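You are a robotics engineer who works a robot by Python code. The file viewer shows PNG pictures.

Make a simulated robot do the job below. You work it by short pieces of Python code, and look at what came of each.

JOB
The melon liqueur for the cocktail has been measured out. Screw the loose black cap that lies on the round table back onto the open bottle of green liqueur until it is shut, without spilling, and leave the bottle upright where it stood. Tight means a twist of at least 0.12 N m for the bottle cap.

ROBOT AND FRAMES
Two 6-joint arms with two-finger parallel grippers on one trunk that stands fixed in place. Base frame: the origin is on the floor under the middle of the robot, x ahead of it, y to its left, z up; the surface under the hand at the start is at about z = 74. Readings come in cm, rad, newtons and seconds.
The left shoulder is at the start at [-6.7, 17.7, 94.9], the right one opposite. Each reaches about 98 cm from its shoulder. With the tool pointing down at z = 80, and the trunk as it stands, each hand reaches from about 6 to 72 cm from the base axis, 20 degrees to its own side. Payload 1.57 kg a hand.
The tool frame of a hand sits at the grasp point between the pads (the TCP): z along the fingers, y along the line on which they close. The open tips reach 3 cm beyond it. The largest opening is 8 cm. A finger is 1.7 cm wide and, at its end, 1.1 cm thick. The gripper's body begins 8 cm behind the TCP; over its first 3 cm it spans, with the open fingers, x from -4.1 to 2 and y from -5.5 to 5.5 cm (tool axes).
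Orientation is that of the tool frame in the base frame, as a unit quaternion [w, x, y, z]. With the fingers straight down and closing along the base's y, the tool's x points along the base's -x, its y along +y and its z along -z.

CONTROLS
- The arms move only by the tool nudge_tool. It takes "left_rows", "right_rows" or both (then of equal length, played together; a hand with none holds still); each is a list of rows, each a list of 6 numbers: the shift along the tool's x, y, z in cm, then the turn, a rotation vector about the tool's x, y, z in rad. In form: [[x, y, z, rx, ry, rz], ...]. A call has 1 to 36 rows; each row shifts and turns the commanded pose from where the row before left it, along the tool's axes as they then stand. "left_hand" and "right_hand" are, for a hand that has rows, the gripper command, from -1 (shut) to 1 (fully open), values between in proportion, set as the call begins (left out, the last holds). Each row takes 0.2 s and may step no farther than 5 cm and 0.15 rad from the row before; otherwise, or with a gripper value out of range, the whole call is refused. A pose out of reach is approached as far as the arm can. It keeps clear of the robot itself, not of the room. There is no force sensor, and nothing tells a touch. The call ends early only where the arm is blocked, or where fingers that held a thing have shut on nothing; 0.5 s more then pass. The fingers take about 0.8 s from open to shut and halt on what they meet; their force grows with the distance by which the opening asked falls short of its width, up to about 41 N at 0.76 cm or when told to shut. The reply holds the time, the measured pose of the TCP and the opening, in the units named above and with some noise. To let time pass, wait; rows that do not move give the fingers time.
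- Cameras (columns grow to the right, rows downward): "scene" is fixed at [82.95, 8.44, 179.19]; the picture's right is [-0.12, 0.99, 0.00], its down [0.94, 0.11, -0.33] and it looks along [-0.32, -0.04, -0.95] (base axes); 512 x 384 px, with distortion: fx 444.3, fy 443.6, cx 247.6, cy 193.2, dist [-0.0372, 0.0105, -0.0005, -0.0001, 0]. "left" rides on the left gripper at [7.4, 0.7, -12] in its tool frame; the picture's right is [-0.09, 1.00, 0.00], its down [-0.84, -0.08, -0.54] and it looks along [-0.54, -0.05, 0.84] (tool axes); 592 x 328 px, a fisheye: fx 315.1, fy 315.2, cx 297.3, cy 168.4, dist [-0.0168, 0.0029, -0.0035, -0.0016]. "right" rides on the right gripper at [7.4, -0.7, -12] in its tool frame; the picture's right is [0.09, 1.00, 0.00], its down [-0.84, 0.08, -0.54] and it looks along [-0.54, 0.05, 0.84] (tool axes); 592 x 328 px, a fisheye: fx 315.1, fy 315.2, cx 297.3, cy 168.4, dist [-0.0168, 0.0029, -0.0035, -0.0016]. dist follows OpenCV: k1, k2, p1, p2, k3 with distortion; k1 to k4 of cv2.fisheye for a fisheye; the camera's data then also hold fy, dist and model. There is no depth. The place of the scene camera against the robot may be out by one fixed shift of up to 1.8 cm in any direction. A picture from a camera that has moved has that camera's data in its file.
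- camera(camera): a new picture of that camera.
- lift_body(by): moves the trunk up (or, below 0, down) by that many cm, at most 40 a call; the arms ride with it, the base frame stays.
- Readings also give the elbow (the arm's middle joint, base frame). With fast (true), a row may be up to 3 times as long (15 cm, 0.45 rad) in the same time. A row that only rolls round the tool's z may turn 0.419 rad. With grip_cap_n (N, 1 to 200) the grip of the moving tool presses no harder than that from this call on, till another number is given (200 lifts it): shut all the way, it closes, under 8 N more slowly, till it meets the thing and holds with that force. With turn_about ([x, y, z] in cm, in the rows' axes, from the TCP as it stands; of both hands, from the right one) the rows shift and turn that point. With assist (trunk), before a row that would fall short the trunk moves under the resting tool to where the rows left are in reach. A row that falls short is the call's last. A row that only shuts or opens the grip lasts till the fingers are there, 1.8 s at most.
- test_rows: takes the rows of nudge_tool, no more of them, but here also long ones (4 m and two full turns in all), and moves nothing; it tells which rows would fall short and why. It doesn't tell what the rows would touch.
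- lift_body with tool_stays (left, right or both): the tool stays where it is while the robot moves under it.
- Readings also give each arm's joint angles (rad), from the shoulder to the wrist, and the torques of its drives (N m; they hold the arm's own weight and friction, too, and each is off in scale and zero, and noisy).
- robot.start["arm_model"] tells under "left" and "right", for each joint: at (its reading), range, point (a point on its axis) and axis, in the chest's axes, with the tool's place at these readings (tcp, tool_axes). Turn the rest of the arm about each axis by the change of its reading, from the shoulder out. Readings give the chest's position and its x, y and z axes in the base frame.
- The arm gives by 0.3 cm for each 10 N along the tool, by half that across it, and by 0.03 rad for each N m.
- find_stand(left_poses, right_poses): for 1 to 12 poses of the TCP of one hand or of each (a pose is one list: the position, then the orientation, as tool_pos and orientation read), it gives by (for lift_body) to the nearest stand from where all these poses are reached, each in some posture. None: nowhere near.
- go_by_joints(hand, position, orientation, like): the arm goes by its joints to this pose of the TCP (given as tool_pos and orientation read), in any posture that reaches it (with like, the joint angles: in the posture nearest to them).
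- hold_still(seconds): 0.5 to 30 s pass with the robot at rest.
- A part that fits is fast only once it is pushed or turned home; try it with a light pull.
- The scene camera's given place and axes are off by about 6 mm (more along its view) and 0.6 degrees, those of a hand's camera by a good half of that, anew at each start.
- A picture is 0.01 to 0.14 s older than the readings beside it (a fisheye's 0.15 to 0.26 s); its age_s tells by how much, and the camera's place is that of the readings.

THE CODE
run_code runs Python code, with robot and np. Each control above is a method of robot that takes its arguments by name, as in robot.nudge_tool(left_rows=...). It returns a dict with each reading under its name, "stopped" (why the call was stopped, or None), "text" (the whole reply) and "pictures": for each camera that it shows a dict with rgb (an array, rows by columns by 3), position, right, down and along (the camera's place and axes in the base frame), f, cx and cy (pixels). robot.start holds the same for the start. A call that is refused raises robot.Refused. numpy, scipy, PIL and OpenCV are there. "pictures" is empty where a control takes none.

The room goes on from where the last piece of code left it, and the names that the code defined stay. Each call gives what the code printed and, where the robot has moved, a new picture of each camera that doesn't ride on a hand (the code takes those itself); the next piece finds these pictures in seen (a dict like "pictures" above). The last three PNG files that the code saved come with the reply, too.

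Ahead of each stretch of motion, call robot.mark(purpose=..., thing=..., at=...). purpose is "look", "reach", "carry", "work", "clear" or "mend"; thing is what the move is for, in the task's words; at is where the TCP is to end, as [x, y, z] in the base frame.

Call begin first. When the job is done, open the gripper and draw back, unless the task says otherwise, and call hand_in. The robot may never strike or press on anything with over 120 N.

Request:
begin()

```text
The code runs in /workdir/runs/start0.
clock: 0.0
left_tool_pos: [41.64, 18.37, 122.42]
left_orientation: [-0.001, -0.001, 1.0, -0.001]
left_gripper_width: 8.03
left_joint angles: [0.021, 0.239, 0.0, 0.733, 0.003, 1.401, -0.021]
left_joint torques: [0.16, -20.48, 0.3, -6.75, -0.07, 0.09, -0.06]
left_elbow: [6.79, 17.87, 126.38]
right_tool_pos: [46.44, -17.37, 120.53]
right_orientation: [0.0, 0.0, 1.0, 0.0]
right_gripper_width: 7.96
right_joint angles: [-0.005, 0.433, 0.0, 0.681, -0.002, 1.401, 0.005]
right_joint torques: [0.48, -19.18, 0.37, -9.36, 0.09, -0.07, -0.16]
right_elbow: [12.46, -17.61, 123.2]
trunk travel left (down, up): [-23.4, 9.4]
chest position: [-9.61, -0.01, 95.53]
chest axes: [[0.9857, 0.0002, -0.1685], [-0.0002, 1.0, 0.0], [0.1685, 0.0, 0.9857]]
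at 0 s; pictures: scene
```

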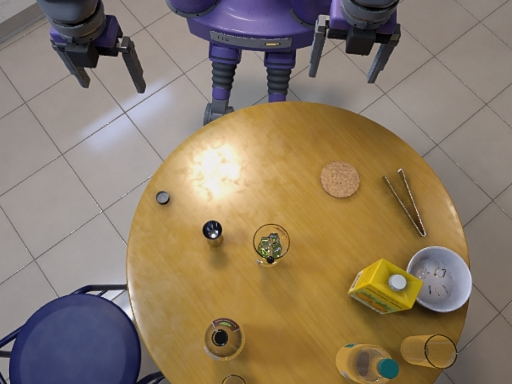

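```python
from PIL import Image
import cv2
print(robot.start.keys())
print(robot.start['arm_model'])
def save(p,name,s=2,crop=None):
    im=Image.fromarray(p['rgb'])
    if crop: im=im.crop(crop)
    im=im.resize((im.width*s,im.height*s),Image.LANCZOS); im.save(name)
P={}
for c in ['scene','left','right']:
    r=robot.camera(camera=c); P[c]=r['pictures'][c]
    print({k:v for k,v in P[c].items() if k!='rgb'})
    save(P[c],c+'.png',3 if c=='scene' else 2)
```

```text
dict_keys(['stopped', 'text', 'clock', 'left_tool_pos', 'left_orientation', 'left_gripper_width', 'left_joint angles', 'left_joint torques', 'left_elbow', 'right_tool_pos', 'right_orientation', 'right_gripper_width', 'right_joint angles', 'right_joint torques', 'right_elbow', 'trunk travel left (down, up)', 'chest position', 'chest axes', 'pictures', 'arm_model'])
{'left': {'at': [0.02094, 0.23894, 0.0, 0.73321, 0.00367, 1.40132, -0.02129], 'range': [[-2.25147, 2.25147], [-0.90757, 1.46608], [0.0, 0.0], [0.48869, 2.9147], [-2.86234, 2.86234], [-2.00713, 2.00713], [-3.00197, 3.00197]], 'point': [[3.0, 17.66, -16.19], [3.0, 17.66, 0.0], [5.44, 17.71, 10.0], [11.12, 17.83, 33.34], [32.32, 18.27, 56.88], [42.32, 18.48, 56.88], [43.41, 18.48, 50.48]], 'axis': [[0.0, 0.0, 1.0], [0.0, 0.0, 0.0], [0.0, 0.0, 0.0], [0.0, 0.0, 0.0], [-0.9998, -0.0209, 0.0], [-0.0209, 0.9998, -0.0036], [-0.1686, 0.0, 0.9857]], 'slides': [False, False, False, False, False, False, False], 'tcp': [46.03, 18.48, 35.2], 'tool_axes': [[-0.9857, 0.0001, -0.1686], [0.0001, 1.0, 0.0], [0.1686, 0.0, -0.9857]]}, 'right': {'at': [-0.00489, 0.43302, 0.0, 0.67981, -0.00087, 1.40098, 0.00471], 'range': [[-2.25147, 2.25147], [-0.90757, 1.46608], [0.0, 0.0], [0.48869, 2.9147], [-2.86234, 2.86234], [-2.00713, 2.00713], [-3.00197, 3.00197]], 'point': [[3.0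, -17.66, -16.19], [3.0, -17.66, 0.0], [7.32, -17.63, 9.35], [17.4, -17.59, 31.15], [37.32, -17.49, 55.79], [47.32, -17.44, 55.79], [48.42, -17.44, 49.38]], 'axis': [[0.0, 0.0, -1.0], [0.0, 0.0, 0.0], [0.0, 0.0, 0.0], [0.0, 0.0, 0.0], [1.0, 0.0048, 0.0], [-0.0048, 1.0, -0.0009], [0.1689, -0.0001, -0.9856]], 'slides': [False, False, False, False, False, False, False], 'tcp': [51.04, -17.44, 34.1], 'tool_axes': [[-0.9856, -0.0002, -0.1689], [-0.0002, 1.0, -0.0001], [0.1689, -0.0001, -0.9856]]}}
{'position': array([ 82.95,   8.44, 179.19]), 'right': array([-0.1165,  0.9932,  0.    ]), 'down': array([ 0.9387,  0.1101, -0.3267]), 'along': array([-0.3244, -0.038 , -0.9451]), 'f': 444.3, 'cx': 247.6, 'cy': 193.2, 'fy': 443.6, 'dist': array([-0.0372,  0.0105, -0.0005, -0.0001,  0.    ]), 'model': 'radial', 'age_s': 0.037}
{'position': array([ 34.23,  19.13, 134.44]), 'right': array([ 0.0924,  0.9958, -0.001 ]), 'down': array([ 0.8367, -0.0771,  0.5421]), 'along': array([ 0.5397, -0.051 , -0.8403]), 'f': 315.1, 'cx': 297.3, 'cy': 168.4, 'fy': 315.2, 'dist': array([-0.0168,  0.0029, -0.0035, -0.0016]), 'model': 'fisheye', 'age_s': 0.199}
{'position': array([ 39.01, -18.11, 132.49]), 'right': array([-0.0915,  0.9958,  0.    ]), 'down': array([0.8368, 0.0768, 0.5421]), 'along': array([ 0.5397,  0.0496, -0.8403]), 'f': 315.1, 'cx': 297.3, 'cy': 168.4, 'fy': 315.2, 'dist': array([-0.0168,  0.0029, -0.0035, -0.0016]), 'model': 'fisheye', 'age_s': 0.244}
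at 0 s; pictures: scene.png, left.png, right.png
```

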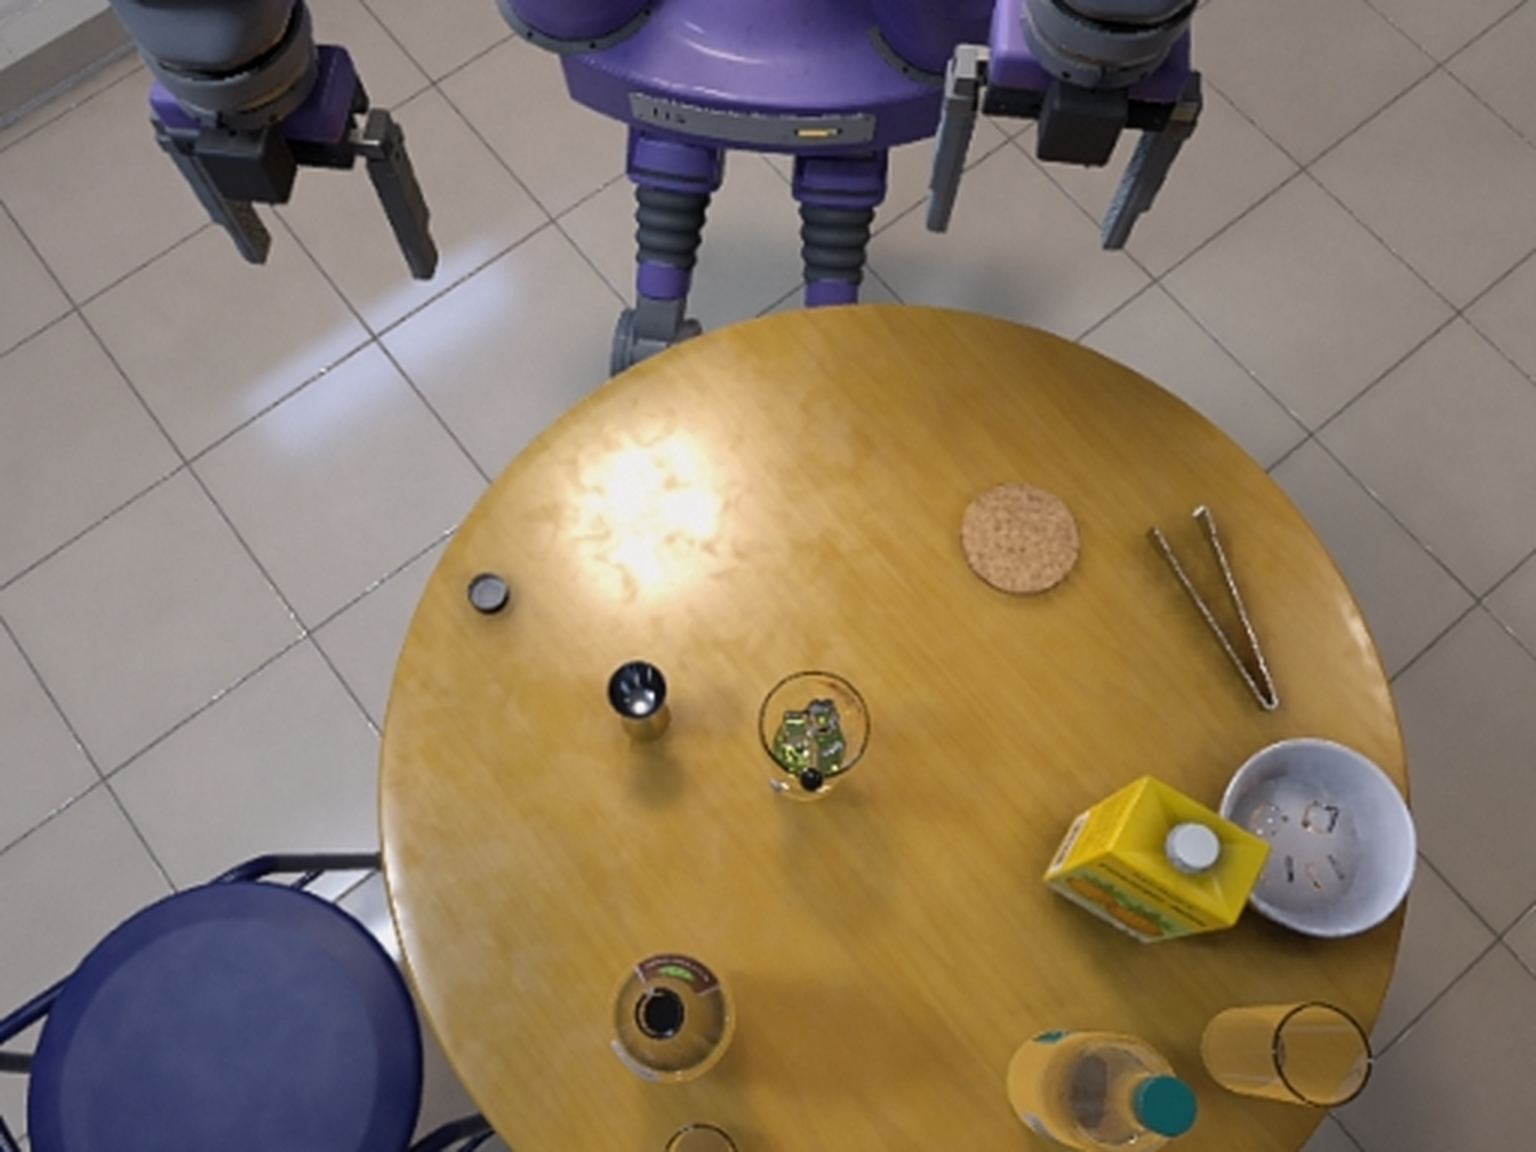

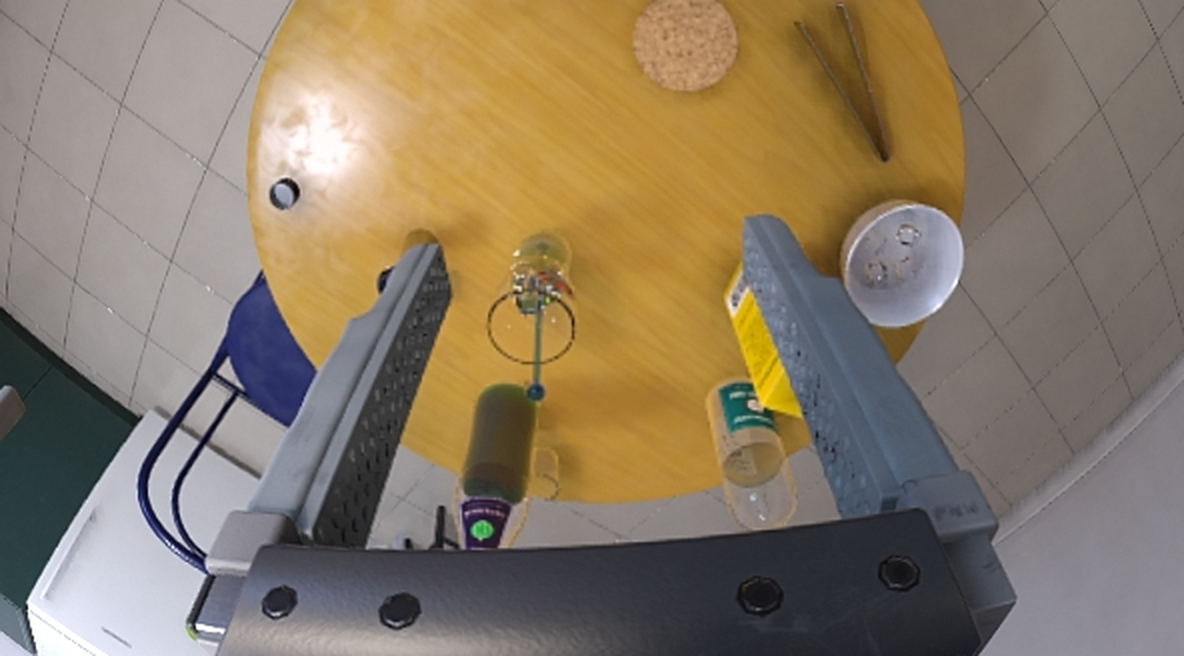

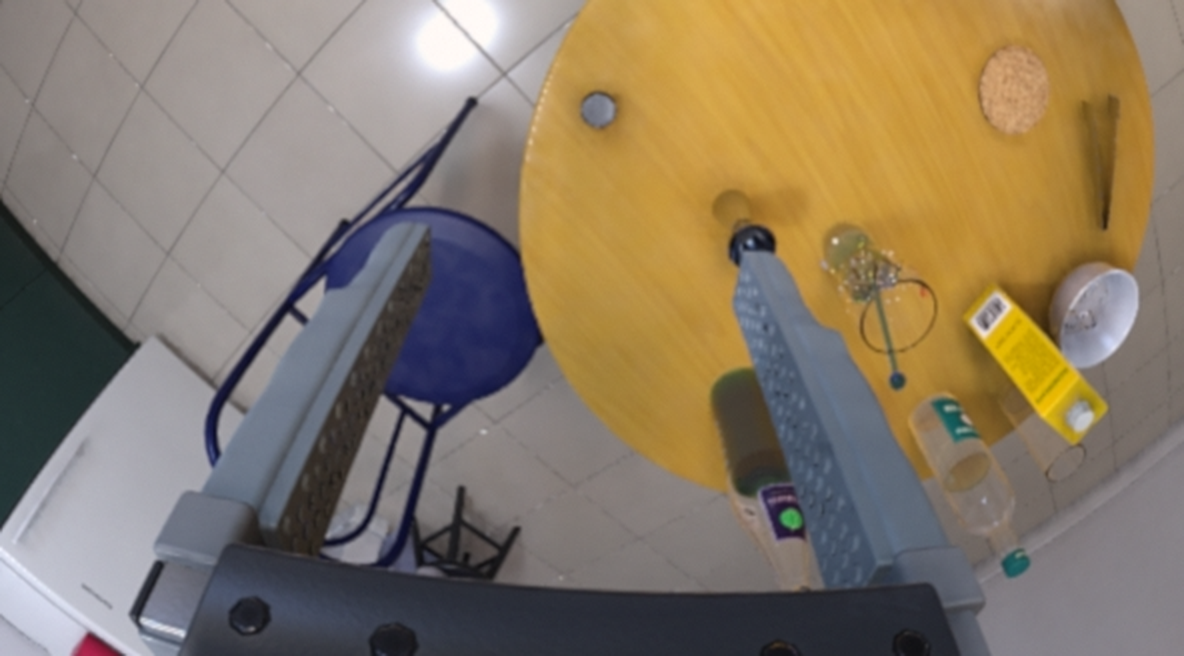

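```python
from scipy.spatial.transform import Rotation as Rot
def Kof(p): return np.array([[p['f'],0,p['cx']],[0,p['fy'],p['cy']],[0,0,1.]])
def Rof(p): return np.array([p['right'],p['down'],p['along']]).T
def ray(p,u,v):
    pt=np.array([[[u,v]]],float)
    if p['model']=='fisheye': n=cv2.fisheye.undistortPoints(pt,Kof(p),np.array(p['dist'],float))[0,0]
    else: n=cv2.undistortPoints(pt,Kof(p),np.array(p['dist'],float))[0,0]
    d=Rof(p)@np.array([n[0],n[1],1]); return np.array(p['position'],float),d/np.linalg.norm(d)
def atz(p,u,v,z):
    o,d=ray(p,u,v); return o+d*(z-o[2])/d[2]
def proj(p,X):
    X=np.atleast_2d(np.array(X,float)); c=(X-p['position'])@Rof(p)
    if p['model']=='fisheye': return cv2.fisheye.projectPoints(c[None],np.zeros(3),np.zeros(3),Kof(p),np.array(p['dist'],float))[0][0]
    return cv2.projectPoints(c,np.zeros(3),np.zeros(3),Kof(p),np.array(p['dist'],float))[0][:,0]
def tri(obs):
    A=np.zeros((3,3));b=np.zeros(3);rs=[ray(*o) for o in obs]
    for o,d in rs:
        M=np.eye(3)-np.outer(d,d);A+=M;b+=M@o
    X=np.linalg.solve(A,b)
    return X.round(2),[round(float(np.linalg.norm(np.cross(X-o,d))),2) for o,d in rs]
np.set_printoptions(precision=3,suppress=True)
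print('cap',tri([(P['scene'],488/3-.33,593/3-.33),(P['left'],284/2-.25,194/2-.25),(P['right'],598/2-.25,110/2-.25)]))
print('cap LR',tri([(P['left'],284/2-.25,194/2-.25),(P['right'],598/2-.25,110/2-.25)]))
print('coaster',tri([(P['scene'],1020/3-.33,538/3-.33),(P['left'],685/2-.25,42/2-.25),(P['right'],1014/2-.25,89/2-.25)]))
print('stirrer',tri([(P['scene'],811/3-.33,779/3-.33),(P['left'],536/2-.25,392/2-.25),(P['right'],897/2-.25,380/2-.25)]))
print('teal',tri([(P['scene'],1166/3-.33,1105/3-.33),(P['right'],1016/2-.25,565/2-.25)]))
print('carton cap',tri([(P['scene'],1193/3-.33,847/3-.33),(P['right'],1081/2-.25,417/2-.25)]))
print('jigger',tri([(P['scene'],637/3-.33,688/3-.33),(P['right'],752/2-.25,246/2-.25)]))
for z in [74,90,95,100,105]: print(z,atz(P['scene'],660/3,1012/3,z),atz(P['scene'],673/3,1018/3,z))
save(P['scene'],'a.png',10,(190,300,270,384))
save(P['scene'],'b.png',20,(145,180,185,220))
save(P['right'],'c.png',20,(280,35,320,75))
```

```text
cap (array([ 51.02, -16.52,  75.02]), [0.28, 0.28, 0.31])
cap LR (array([ 51.35, -16.71,  74.16]), [0.1, 0.1])
coaster (array([40.88, 26.74, 74.69]), [0.26, 0.1, 0.27])
stirrer (array([66.5 , 10.91, 92.31]), [0.17, 0.2, 0.32])
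teal (array([ 84.01,  31.75, 100.92]), [0.3, 0.3])
carton cap (array([68.45, 35.18, 94.57]), [0.17, 0.17])
jigger (array([59.58, -2.41, 83.81]), [0.22, 0.22])
74 [81.873  2.037 74.   ] [82.188  3.067 74.   ]
90 [82.037  3.011 90.   ] [82.304  3.885 90.   ]
95 [82.088  3.315 95.   ] [82.34  4.14 95.  ]
100 [ 82.139   3.62  100.   ] [ 82.376   4.395 100.   ]
105 [ 82.191   3.924 105.   ] [ 82.412   4.651 105.   ]
at 0 s; pictures: a.png, b.png, c.png
```

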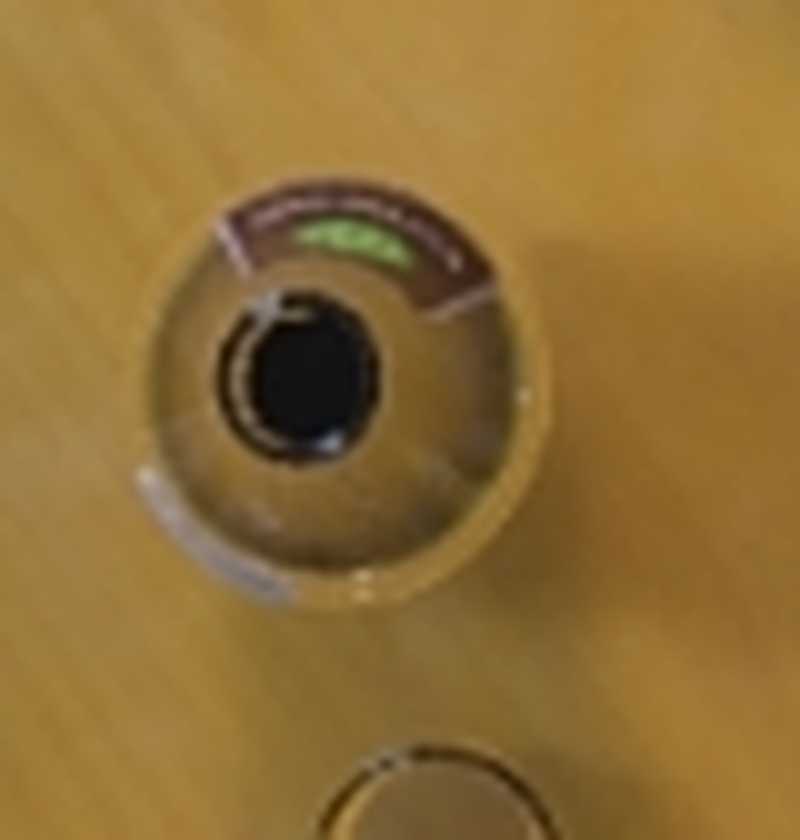

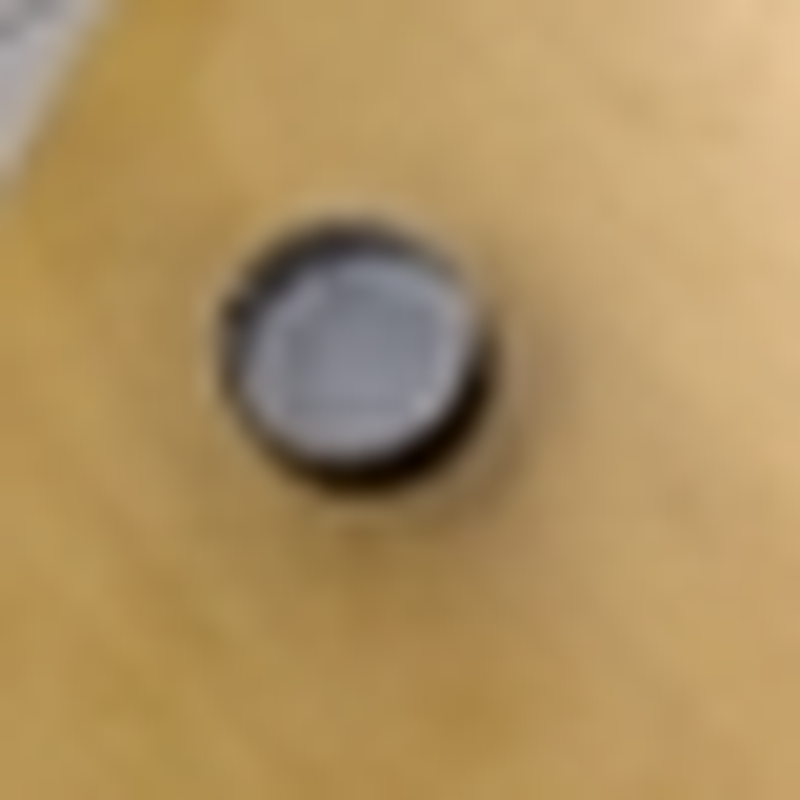

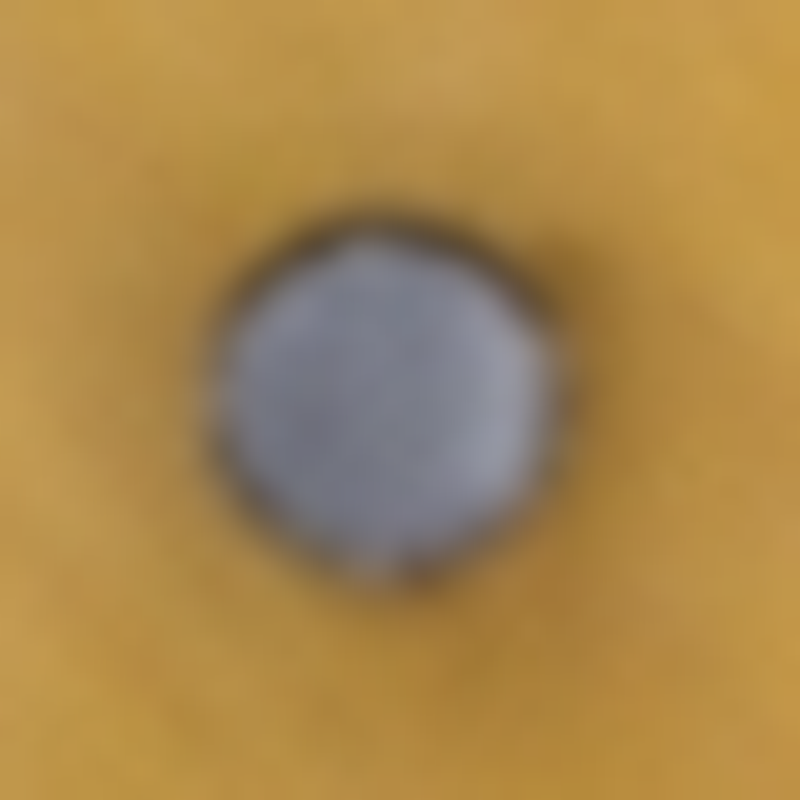

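```python
def q2R(q): return Rot.from_quat([q[1],q[2],q[3],q[0]])
def R2q(R):
    q=R.as_quat(); return [float(q[3]),float(q[0]),float(q[1]),float(q[2])]
DOWN=q2R([0,0,1,0])
def Rz(a): return Rot.from_euler('z',a,degrees=True)
for x in [82.3,78,75,70,65,60]:
  for z in [100,105,108]:
    try:
        r=robot.find_stand(right_poses=[[x,3.6,z]+R2q(DOWN)])
        print(x,z,r['text'][:300])
    except Exception as e: print(x,z,e)
save(P['left'],'a.png',8,(210,170,300,290))
save(P['right'],'b.png',8,(330,170,430,300))
```

```text
82.3 100 by: None
82.3 105 by: None
82.3 108 by: None
78 100 by: None
78 105 by: None
78 108 by: None
75 100 by: None
75 105 by: None
75 108 by: None
70 100 by: None
70 105 by: None
70 108 by: None
65 100 by: None
65 105 by: None
65 108 by: None
60 100 by: None
60 105 by: None
60 108 by: None
at 0 s; pictures: scene, a.png, b.png
```

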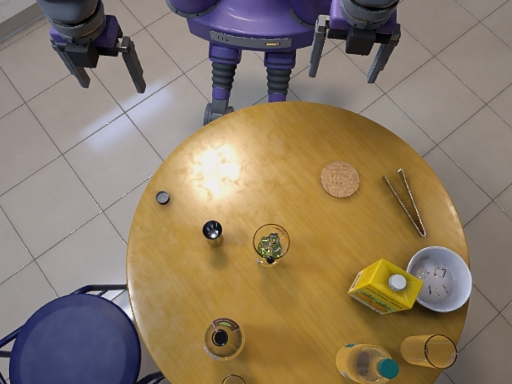

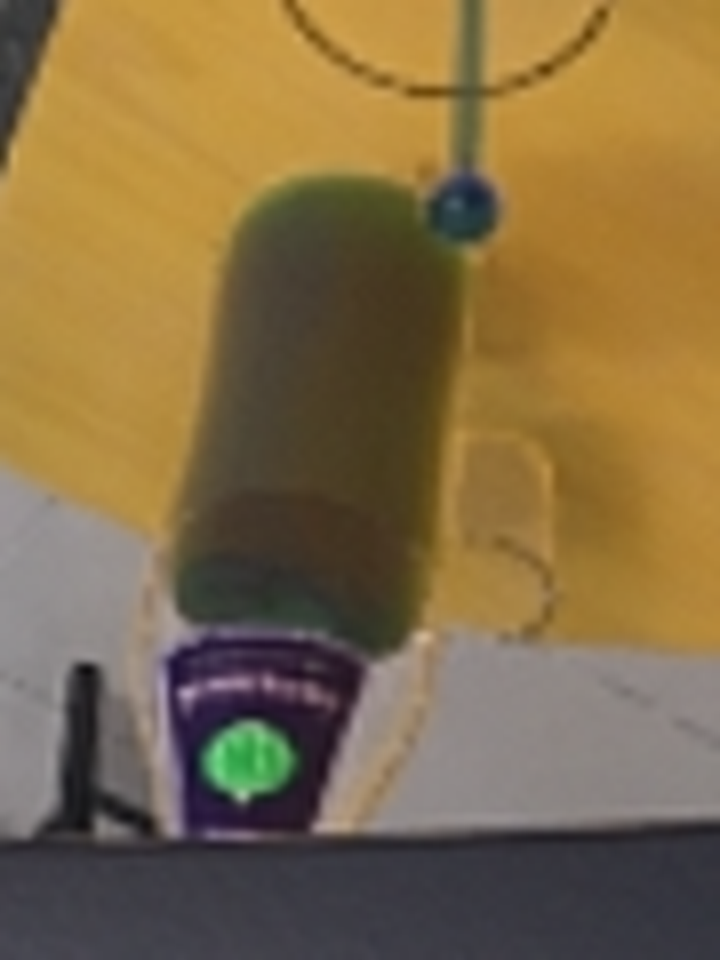

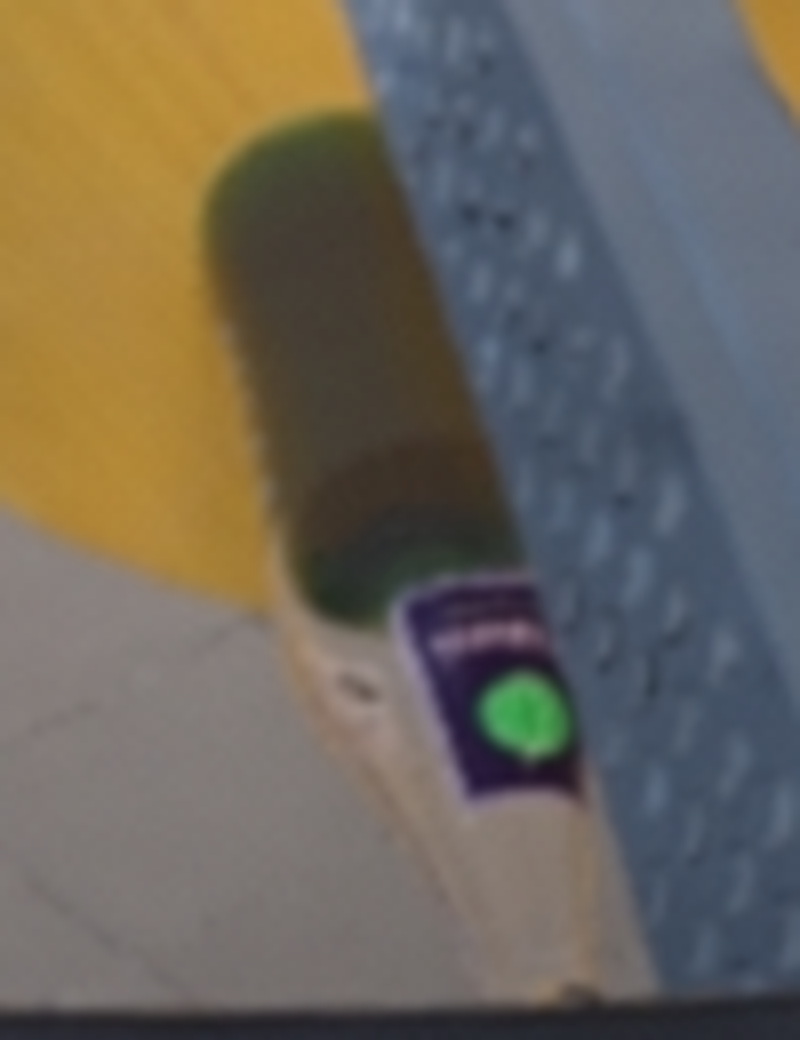

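```python
r=robot.find_stand(right_poses=[[46.4,-17.4,120.5]+R2q(DOWN)]);print(r)
for p in [[51,-16.6,77],[50,-5,105],[50,3,105],[55,-10,105],[60,-17,105],[65,-17,105],[70,-17,105]]:
    r=robot.find_stand(right_poses=[p+R2q(DOWN)]);print(p,r['text'])
def rows_rel(p0,R0,p1,R1):
    return list(R0.inv().apply(np.array(p1,float)-np.array(p0,float)))+list((R0.inv()*R1).as_rotvec())
pR=np.array(robot.start['right_tool_pos']);pL=np.array(robot.start['left_tool_pos'])
for p in [[60,3.6,105],[82.3,3.6,105]]:
    r=robot.test_rows(right_rows=[[float(a) for a in rows_rel(pR,DOWN,p,DOWN)]]);print(r['text'])
```

```text
{'stopped': None, 'text': 'by: 0.0', 'by': 0.0, 'pictures': {}}
[51, -16.6, 77] by: 0.0
[50, -5, 105] by: 0.0
[50, 3, 105] by: 0.0
[55, -10, 105] by: 0.0
[60, -17, 105] by: None
[65, -17, 105] by: None
[70, -17, 105] by: None
right hand would fall short: row 1 (row 1: the arm is stretched; short by 11.1 cm and 0.0 rad; the last pose is in reach with the trunk moved by 5.0 cm; with assist the robot looks for a place from which the rows are in reach)
right hand would fall short: row 1 (row 1: the arm can't take that pose from this posture; short by 42.4 cm and 0.0 rad; no clear posture reaches the last pose from here; with assist the robot looks for a place from which the rows are in reach)
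at 0 s; pictures: scene
```

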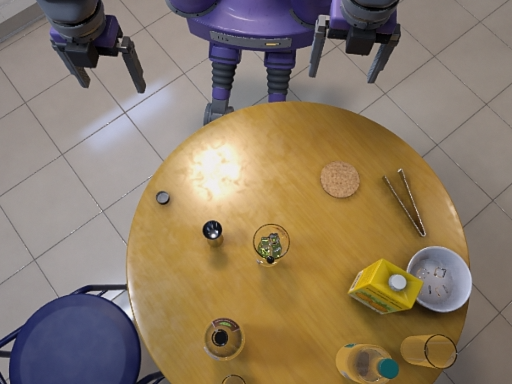

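```python
def axis_rz(p,u,v,c):
    o,d=ray(p,u,v); c=np.array(c[:2],float)
    t=(c-o[:2])@d[:2]/(d[:2]@d[:2]); X=o+t*d
    n=np.array([-d[1],d[0]])/np.linalg.norm(d[:2])
    return round(float((X[:2]-c)@n),2),round(float(X[2]),2)
def px(x,y,s,ox=0,oy=0): return (x+.5)/s-.5+ox,(y+.5)/s-.5+oy
print('melon',tri([(P['left'],*px(250,760,8,210,170)),(P['right'],*px(525,713,8,330,170))]),
 tri([(P['left'],*px(250,760,8,210,170)),(P['right'],*px(525,713,8,330,170)),(P['scene'],*px(355,238,10,190,300))]))
c=(82.3,3.8)
for q in [(228,250),(470,280),(195,440),(455,440),(150,560),(440,620),(132,650),(425,720),(150,800),(355,825)]:
    print('L',q,axis_rz(P['left'],*px(*q,8,210,170),c))
for q in [(200,230),(240,420),(270,590),(300,700),(380,820),(440,920),(480,995),(600,900),(600,990),(575,993)]:
    print('R',q,axis_rz(P['right'],*px(*q,8,330,170),c))
print('glass rim',tri([(P['scene'],*px(814,724,3)),(P['left'],*px(531,326,2)),(P['right'],*px(899,316,2))]))
print('shot rim',tri([(P['scene'],*px(702,1158,3)),(P['left'],*px(480,590,8,210,170))]))
print(proj(P['scene'],[P['left']['position'],P['right']['position']])*3)
print(proj(P['scene'],[pL+[0,4.55,-3],pL+[0,-4.55,-3],pR+[0,4.55,-3],pR+[0,-4.55,-3]])*3+1)
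print(proj(P['left'],[pL+[0,4,-3],pL+[0,-4,-3],pL+[0,4,0],pL+[0,-4,0]])*2+.5)
print(proj(P['right'],[pR+[0,4,-3],pR+[0,-4,-3],pR+[0,4,0],pR+[0,-4,0]])*2+.5)
```

```text
melon (array([80.47,  3.81, 95.65]), [0.22, 0.22]) (array([79.81,  3.84, 96.13]), [0.23, 0.43, 0.25])
L (228, 250) (-4.01, 74.6)
L (470, 280) (3.57, 73.87)
L (195, 440) (-3.69, 83.08)
L (455, 440) (3.67, 81.18)
L (150, 560) (-4.17, 88.04)
L (440, 620) (3.79, 88.31)
L (132, 650) (-4.12, 91.31)
L (425, 720) (3.68, 91.89)
L (150, 800) (-2.89, 95.95)
L (355, 825) (2.22, 95.57)
R (200, 230) (-4.31, 73.87)
R (240, 420) (-4.41, 82.28)
R (270, 590) (-4.59, 88.72)
R (300, 700) (-4.42, 92.53)
R (380, 820) (-3.16, 96.65)
R (440, 920) (-2.32, 99.85)
R (480, 995) (-1.82, 102.11)
R (600, 900) (1.29, 100.54)
R (600, 990) (0.76, 102.86)
R (575, 993) (0.21, 102.74)
glass rim (array([62.01, 10.87, 88.94]), [0.17, 0.22, 0.33])
shot rim (array([91.19,  6.63, 79.5 ]), [0.14, 0.14])
[[1114.956 -103.43 ]
 [ 271.438  -60.888]]
[[1110.957  243.275]
 [ 937.439  225.325]
 [ 428.076  272.673]
 [ 262.524  256.369]]
[[741.704 255.415]
 [447.467 279.717]
 [767.741 312.389]
 [422.15  339.478]]
[[743.153 281.276]
 [448.149 257.074]
 [768.466 341.504]
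 [421.891 314.508]]
at 0 s; pictures: none, as the robot has not moved
```

```python
from scipy.interpolate import CubicSpline, PchipInterpolator
def ori(yaw,tilt=90):
    # tilt: degrees below the horizontal of the fingers
    return Rz(yaw)*Rot.from_euler('y',-(90-tilt),degrees=True)*DOWN
cmd={'left':np.array([*pL,0,90.]),'right':np.array([*pR,0,90.])}
def ease(t): return 0.5-0.5*np.cos(np.pi*t)
def path(start,way,n,ts=None,e=ease):
    W=np.array([start]+list(way),float)
    if ts is None:
        d=np.sqrt((np.diff(W[:,:3],axis=0)**2).sum(1)+(np.diff(W[:,3:],axis=0)**2).sum(1)*0.01)+1e-6
        ts=np.r_[0,np.cumsum(d)]/d.sum()
    f=PchipInterpolator(ts,W); return f(e(np.linspace(0,1,n+1)))
def torows(S):
    return [[float(a) for a in rows_rel(a[:3],ori(*a[3:]),b[:3],ori(*b[3:]))] for a,b in zip(S[:-1],S[1:])]
def lim(rows):
    r=np.array(rows); return np.linalg.norm(r[:,:3],axis=1).max().round(2),np.linalg.norm(r[:,3:],axis=1).max().round(3)
LOG=[]
def show(r,hands=('left','right')):
    print('t',r['clock'],'stopped',r['stopped'],'chest',r['chest position'])
    for h in hands:
        print(h,'pos',r[h+'_tool_pos'],'cmd',cmd[h],'rot err',(q2R(r[h+'_orientation'])*ori(*cmd[h][3:]).inv()).as_rotvec(),'w',r[h+'_gripper_width'])
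        print('   q',r[h+'_joint angles'],'tau',r[h+'_joint torques'])
def go(left=None,right=None,quiet=False,**kw):
    a={}
    if left is not None: a['left_rows']=torows(left)
    if right is not None: a['right_rows']=torows(right)
    r=robot.nudge_tool(**a,**kw); LOG.append(r)
    if left is not None: cmd['left']=left[-1].copy()
    if right is not None: cmd['right']=right[-1].copy()
    if not quiet: show(r)
    return r
SL=path(cmd['left'],[[70.5,5.6,105.2,-9,22]],16)
SR=path(cmd['right'],[[51.2,-16.6,92,70,90]],16)
print(lim(torows(SL)),lim(torows(SR)))
print(robot.test_rows(left_rows=torows(SL),right_rows=torows(SR))['text'])
S2=np.vstack([SL[::2],[[82.5,3.7,100.3,-9,22],[82.5,3.7,103,-9,22],[78,2,110,-10,22],[70,-1,113.5,-13,22],[55,-1,113.5,-17,22],[45,0,110,-19,22],[42,0,100.3,-20,22]]])
print(robot.test_rows(left_rows=torows(S2))['text'])
S3=np.vstack([SR[::2],[[51.2,-16.6,77.3,160,90],[48,-14,112,170,90],[42,0,117,180,90],[42,0,106,185,90],[42,0,106,90,90],[42,0,106,0,90],[42,0,106,-90,90],[42,0,106,-145,90]]])
print(robot.test_rows(right_rows=torows(S3))['text'])
E=np.array([atz(P['scene'],*px(*q,3),74) for q in [(880,304),(700,335),(560,420),(450,545),(385,720),(400,940),(1100,355),(1270,480),(1390,690)]])
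A=np.c_[2*E[:,:2],np.ones(len(E))];s=np.linalg.lstsq(A,(E[:,:2]**2).sum(1),rcond=None)[0];print('table',s[:2],np.sqrt(s[2]+s[0]**2+s[1]**2))
```

```text
(np.float64(3.51), np.float64(0.117)) (np.float64(2.82), np.float64(0.119))
every row is in reach
every row is in reach
every row is in reach
table [60.135 17.96 ] 41.1099180836707
at 0 s; pictures: scene
```

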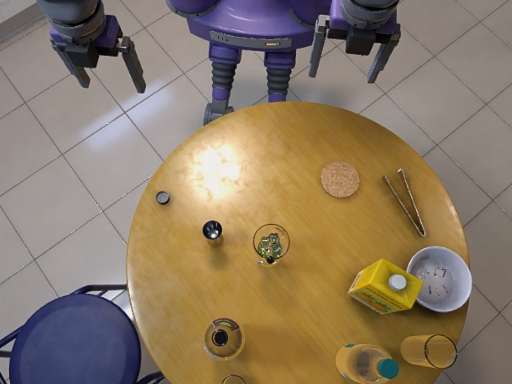

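```python
def snap(c,n=4):
    ps=[robot.camera(camera=c)['pictures'][c] for i in range(n)]
    p=dict(ps[-1]); p['rgb']=np.mean([q['rgb'] for q in ps],0).round().astype(np.uint8)
    for k in ['position','right','down','along']: p[k]=np.mean([q[k] for q in ps],0)
    return p
P0={c:snap(c) for c in ['scene','left','right']}
robot.mark(purpose='reach',thing='the bottle of green liqueur (left hand) and the black cap (right hand)',at=[70.5,5.6,105.2])
r=go(SL,SR)
P1={c:snap(c) for c in ['scene','left','right']}
save(P1['left'],'a.png',3);save(P1['right'],'b.png',3)
```

```text
t 3.7 stopped None chest [-9.62, -0.01, 95.53]
left pos [70.53, 5.64, 105.24] cmd [ 70.5   5.6 105.2  -9.   22. ] rot err [ 0.003  0.004 -0.001] w 8.03
   q [-0.164, 0.372, 0.0, 1.698, -0.072, 0.22, 0.044] tau [-0.4, -27.19, 0.26, -8.69, -0.09, -0.92, -0.09]
right pos [51.22, -16.73, 91.86] cmd [ 51.2 -16.6  92.   70.   90. ] rot err [-0.002 -0.001  0.004] w 7.96
   q [-0.017, 0.372, 0.0, 1.681, -0.003, 1.403, -1.206] tau [-0.92, -20.03, 0.36, -10.91, 0.18, -0.08, -0.09]
at 4 s; pictures: scene, a.png, b.png
```

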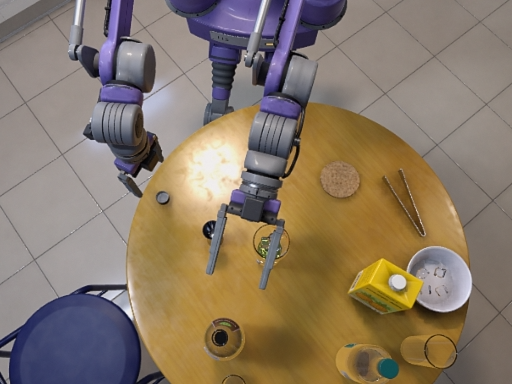

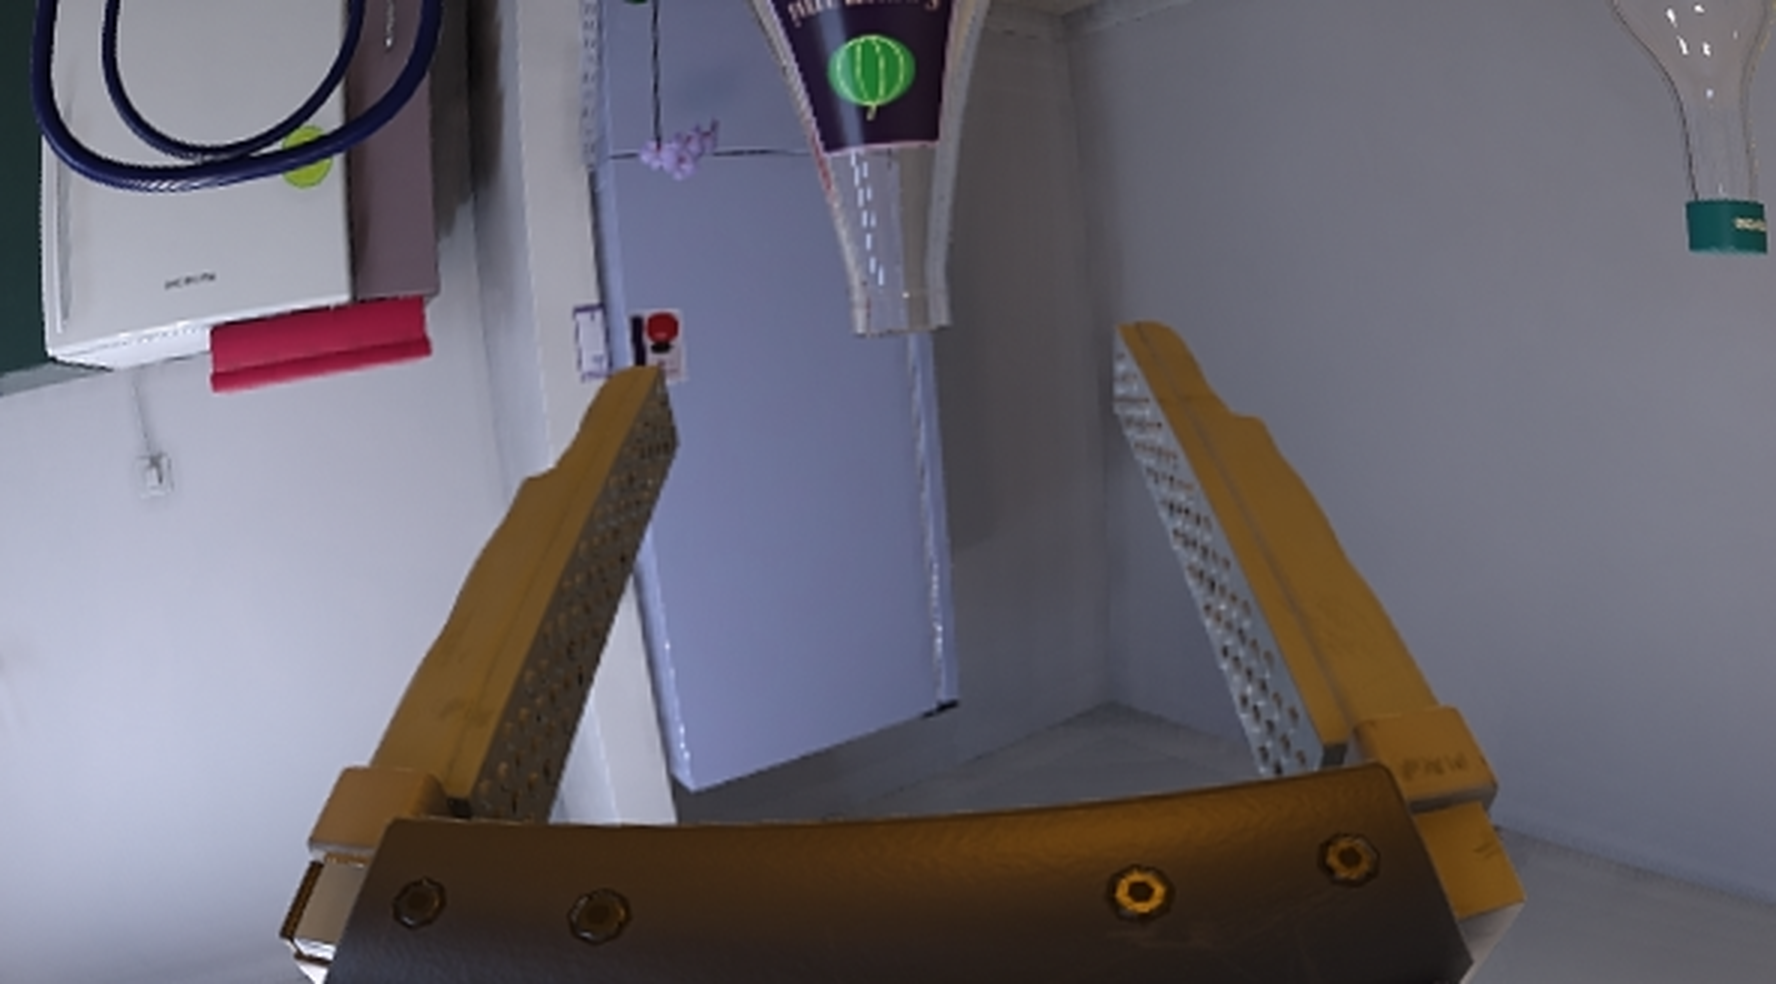

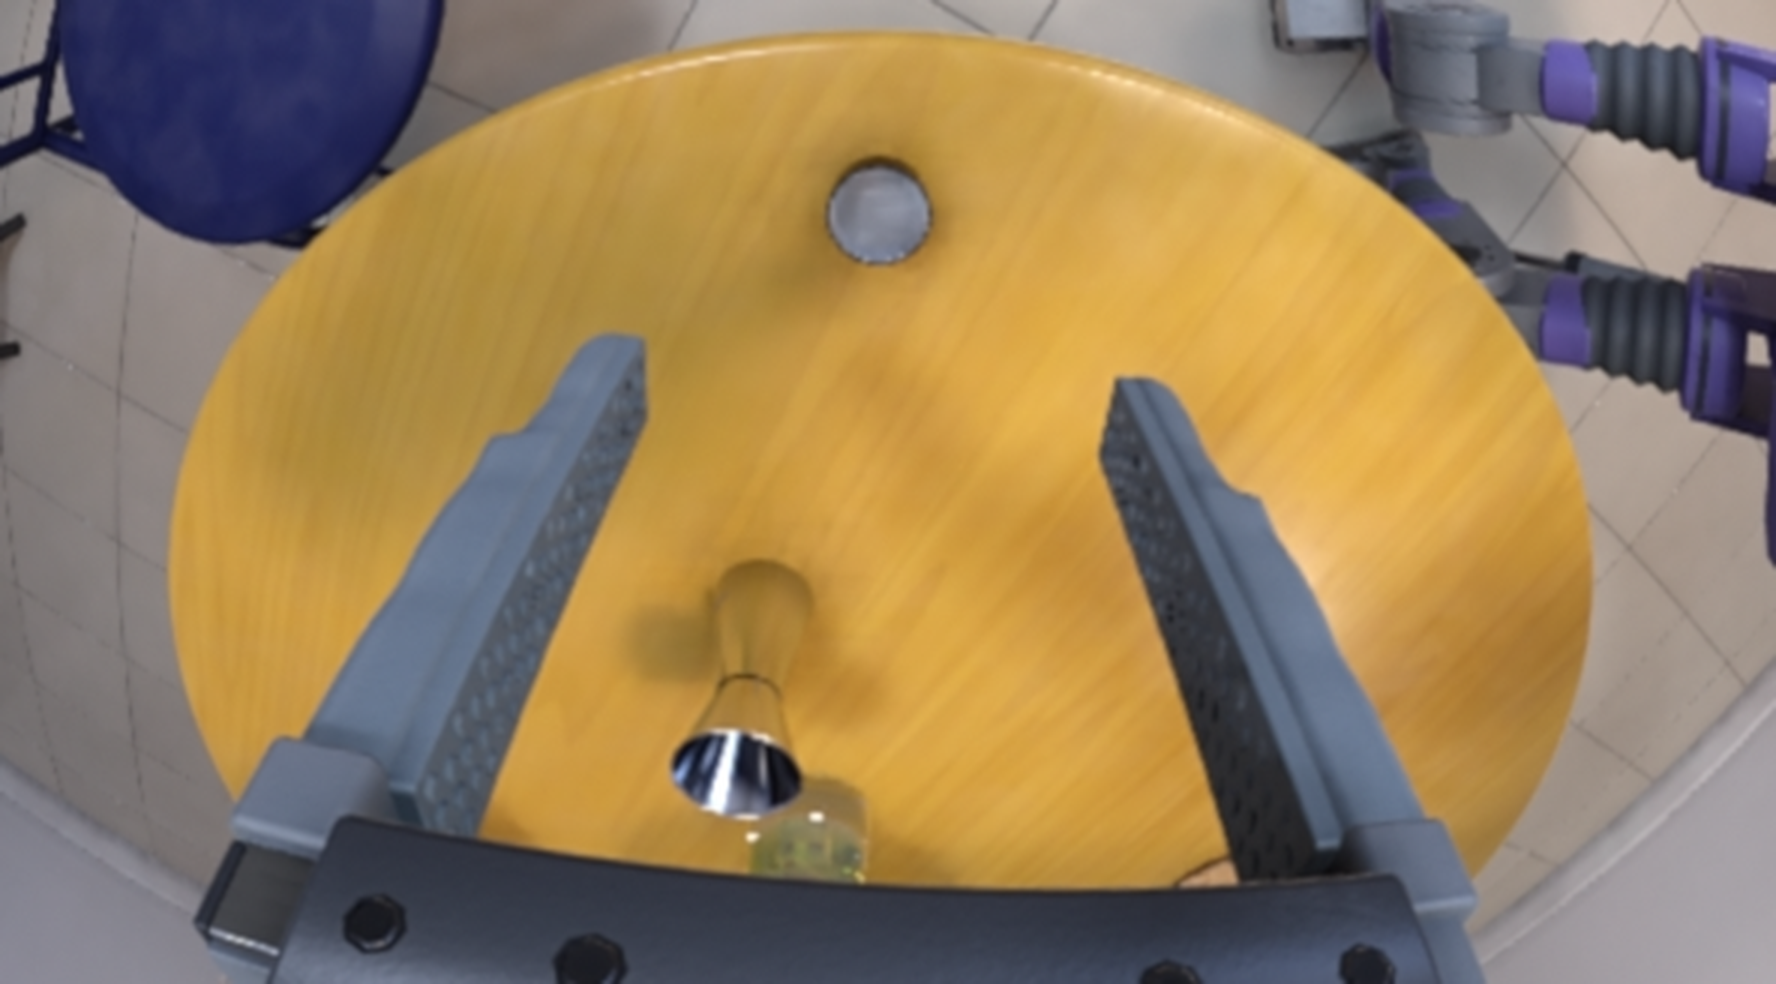

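```python
save(P1['left'],'a.png',8,(240,0,350,125))
save(P1['right'],'b.png',16,(268,45,318,95))
print('melon',tri([(P0['left'],*px(250,760,8,210,170)),(P0['right'],*px(525,713,8,330,170)),(P1['left'],*px(871,70,3))]))
print('melon LL',tri([(P0['left'],*px(250,760,8,210,170)),(P1['left'],*px(871,70,3))]))
print('mouth',tri([(P0['scene'],*px(300,378,10,190,300)),(P1['left'],*px(903,331,3))]))
print('cap',tri([(P0['right'],*px(385,405,20,280,35)),(P1['right'],*px(879,214,3))]))
print('jigger',tri([(P0['right'],*px(752,246,2)),(P1['right'],*px(737,773,3))]))
c=(82.5,3.6)
for q in [(745,0),(992,0),(808,150),(962,140),(836,250),(950,245),(850,300),(947,295),(854,335),(949,326)]:
    print(q,axis_rz(P1['left'],*px(*q,3),c))
def toolpt(h,X,r=None):
    r=r or LOG[-1]
    return np.array(r[h+'_tool_pos'])+q2R(r[h+'_orientation']).apply(X)
print(proj(P1['scene'],toolpt('left',[[-.85,4,3],[-.85,-4,3],[.85,4,3],[.85,-4,3]])))
print(proj(P1['left'],toolpt('left',[[-.85,4,3],[-.85,-4,3],[.85,4,3],[.85,-4,3]]))*3+1)
print(proj(P1['right'],toolpt('right',[[-.85,4,3],[-.85,-4,3],[.85,4,3],[.85,-4,3]]))*3+1)
save(P1['scene'],'c.png',8,(190,250,290,370))
```

```text
melon (array([80.27,  3.83, 95.95]), [0.32, 0.19, 0.2])
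melon LL (array([79.19,  4.15, 96.46]), [0.04, 0.04])
mouth (array([ 82.19,   3.75, 103.  ]), [0.02, 0.02])
cap (array([ 51.67, -16.55,  74.42]), [0.29, 0.29])
jigger (array([60.12, -2.48, 83.43]), [0.25, 0.25])
(745, 0) (-3.48, 93.08)
(992, 0) (3.44, 93.76)
(808, 150) (-2.05, 97.71)
(962, 140) (2.2, 97.81)
(836, 250) (-1.52, 100.6)
(950, 245) (1.6, 100.74)
(850, 300) (-1.26, 102.02)
(947, 295) (1.4, 102.11)
(854, 335) (-1.24, 102.99)
(949, 326) (1.38, 102.97)
[[257.784 291.085]
 [211.372 277.884]
 [258.61  288.463]
 [213.225 275.582]]
[[1118.829  419.765]
 [ 688.194  454.34 ]
 [1120.728  334.514]
 [ 670.005  372.295]]
[[1111.102  459.186]
 [ 678.19   424.924]
 [1129.909  376.976]
 [ 676.745  338.988]]
at 4 s; pictures: a.png, b.png, c.png
```

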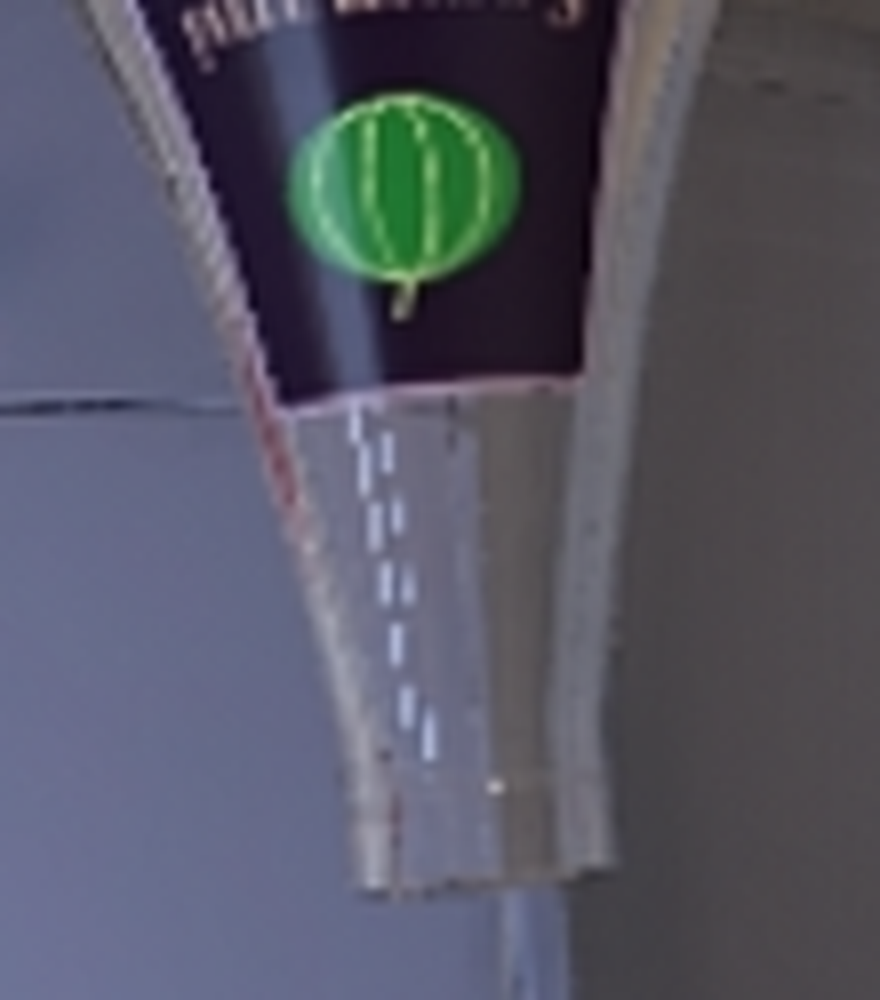

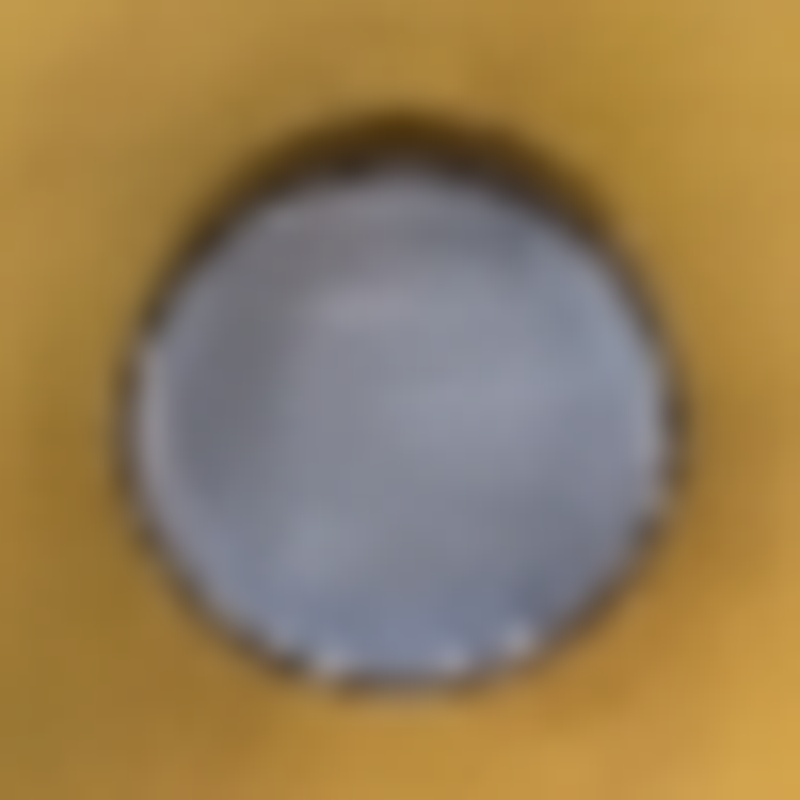

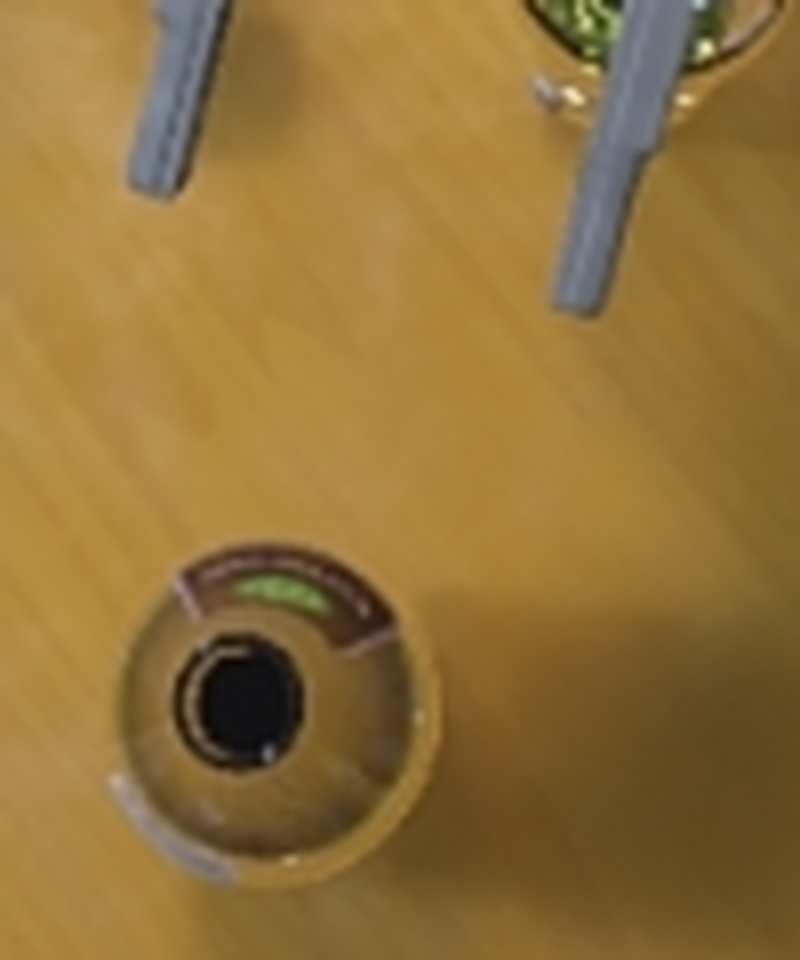

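```python
SL=path(cmd['left'],[[82.15,3.72,98.9,-9,22]],11)
SR=path(cmd['right'],[[51.5,-16.55,81,150,90]],11)
print(lim(torows(SL)),lim(torows(SR)))
SL=path(cmd['left'],[[82.15,3.72,98.9,-9,22]],15)
SR=path(cmd['right'],[[51.5,-16.55,81,150,90]],15)
print(lim(torows(SL)),lim(torows(SR)))
robot.mark(purpose='reach',thing='neck of the bottle of green liqueur (left hand) and the black cap (right hand)',at=[82.15,3.72,98.9])
r=go(SL,SR,right_hand=0.4)
P2={c:snap(c) for c in ['scene','left','right']}
save(P2['left'],'a.png',3);save(P2['right'],'b.png',3);save(P2['scene'],'c.png',8,(180,260,290,384))
```

```text
(np.float64(1.9), np.float64(0.0)) (np.float64(1.57), np.float64(0.199))
(np.float64(1.4), np.float64(0.0)) (np.float64(1.15), np.float64(0.146))
t 7.1 stopped None chest [-9.61, -0.01, 95.53]
left pos [82.07, 3.8, 98.8] cmd [82.15  3.72 98.9  -9.   22.  ] rot err [0.003 0.004 0.002] w 8.03
   q [-0.161, 0.808, 0.0, 1.576, -0.054, 0.22, 0.026] tau [-0.39, -33.91, 0.59, -9.22, -0.02, -1.03, -0.02]
right pos [51.51, -16.54, 80.84] cmd [ 51.5  -16.55  81.   150.    90.  ] rot err [-0.002 -0.001  0.002] w 5.59
   q [-0.021, 0.51, 0.0, 1.969, -0.007, 1.4, -2.599] tau [0.43, -21.7, 0.23, -10.33, 0.06, -0.13, -0.1]
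at 7 s; pictures: scene, a.png, b.png, c.png
```

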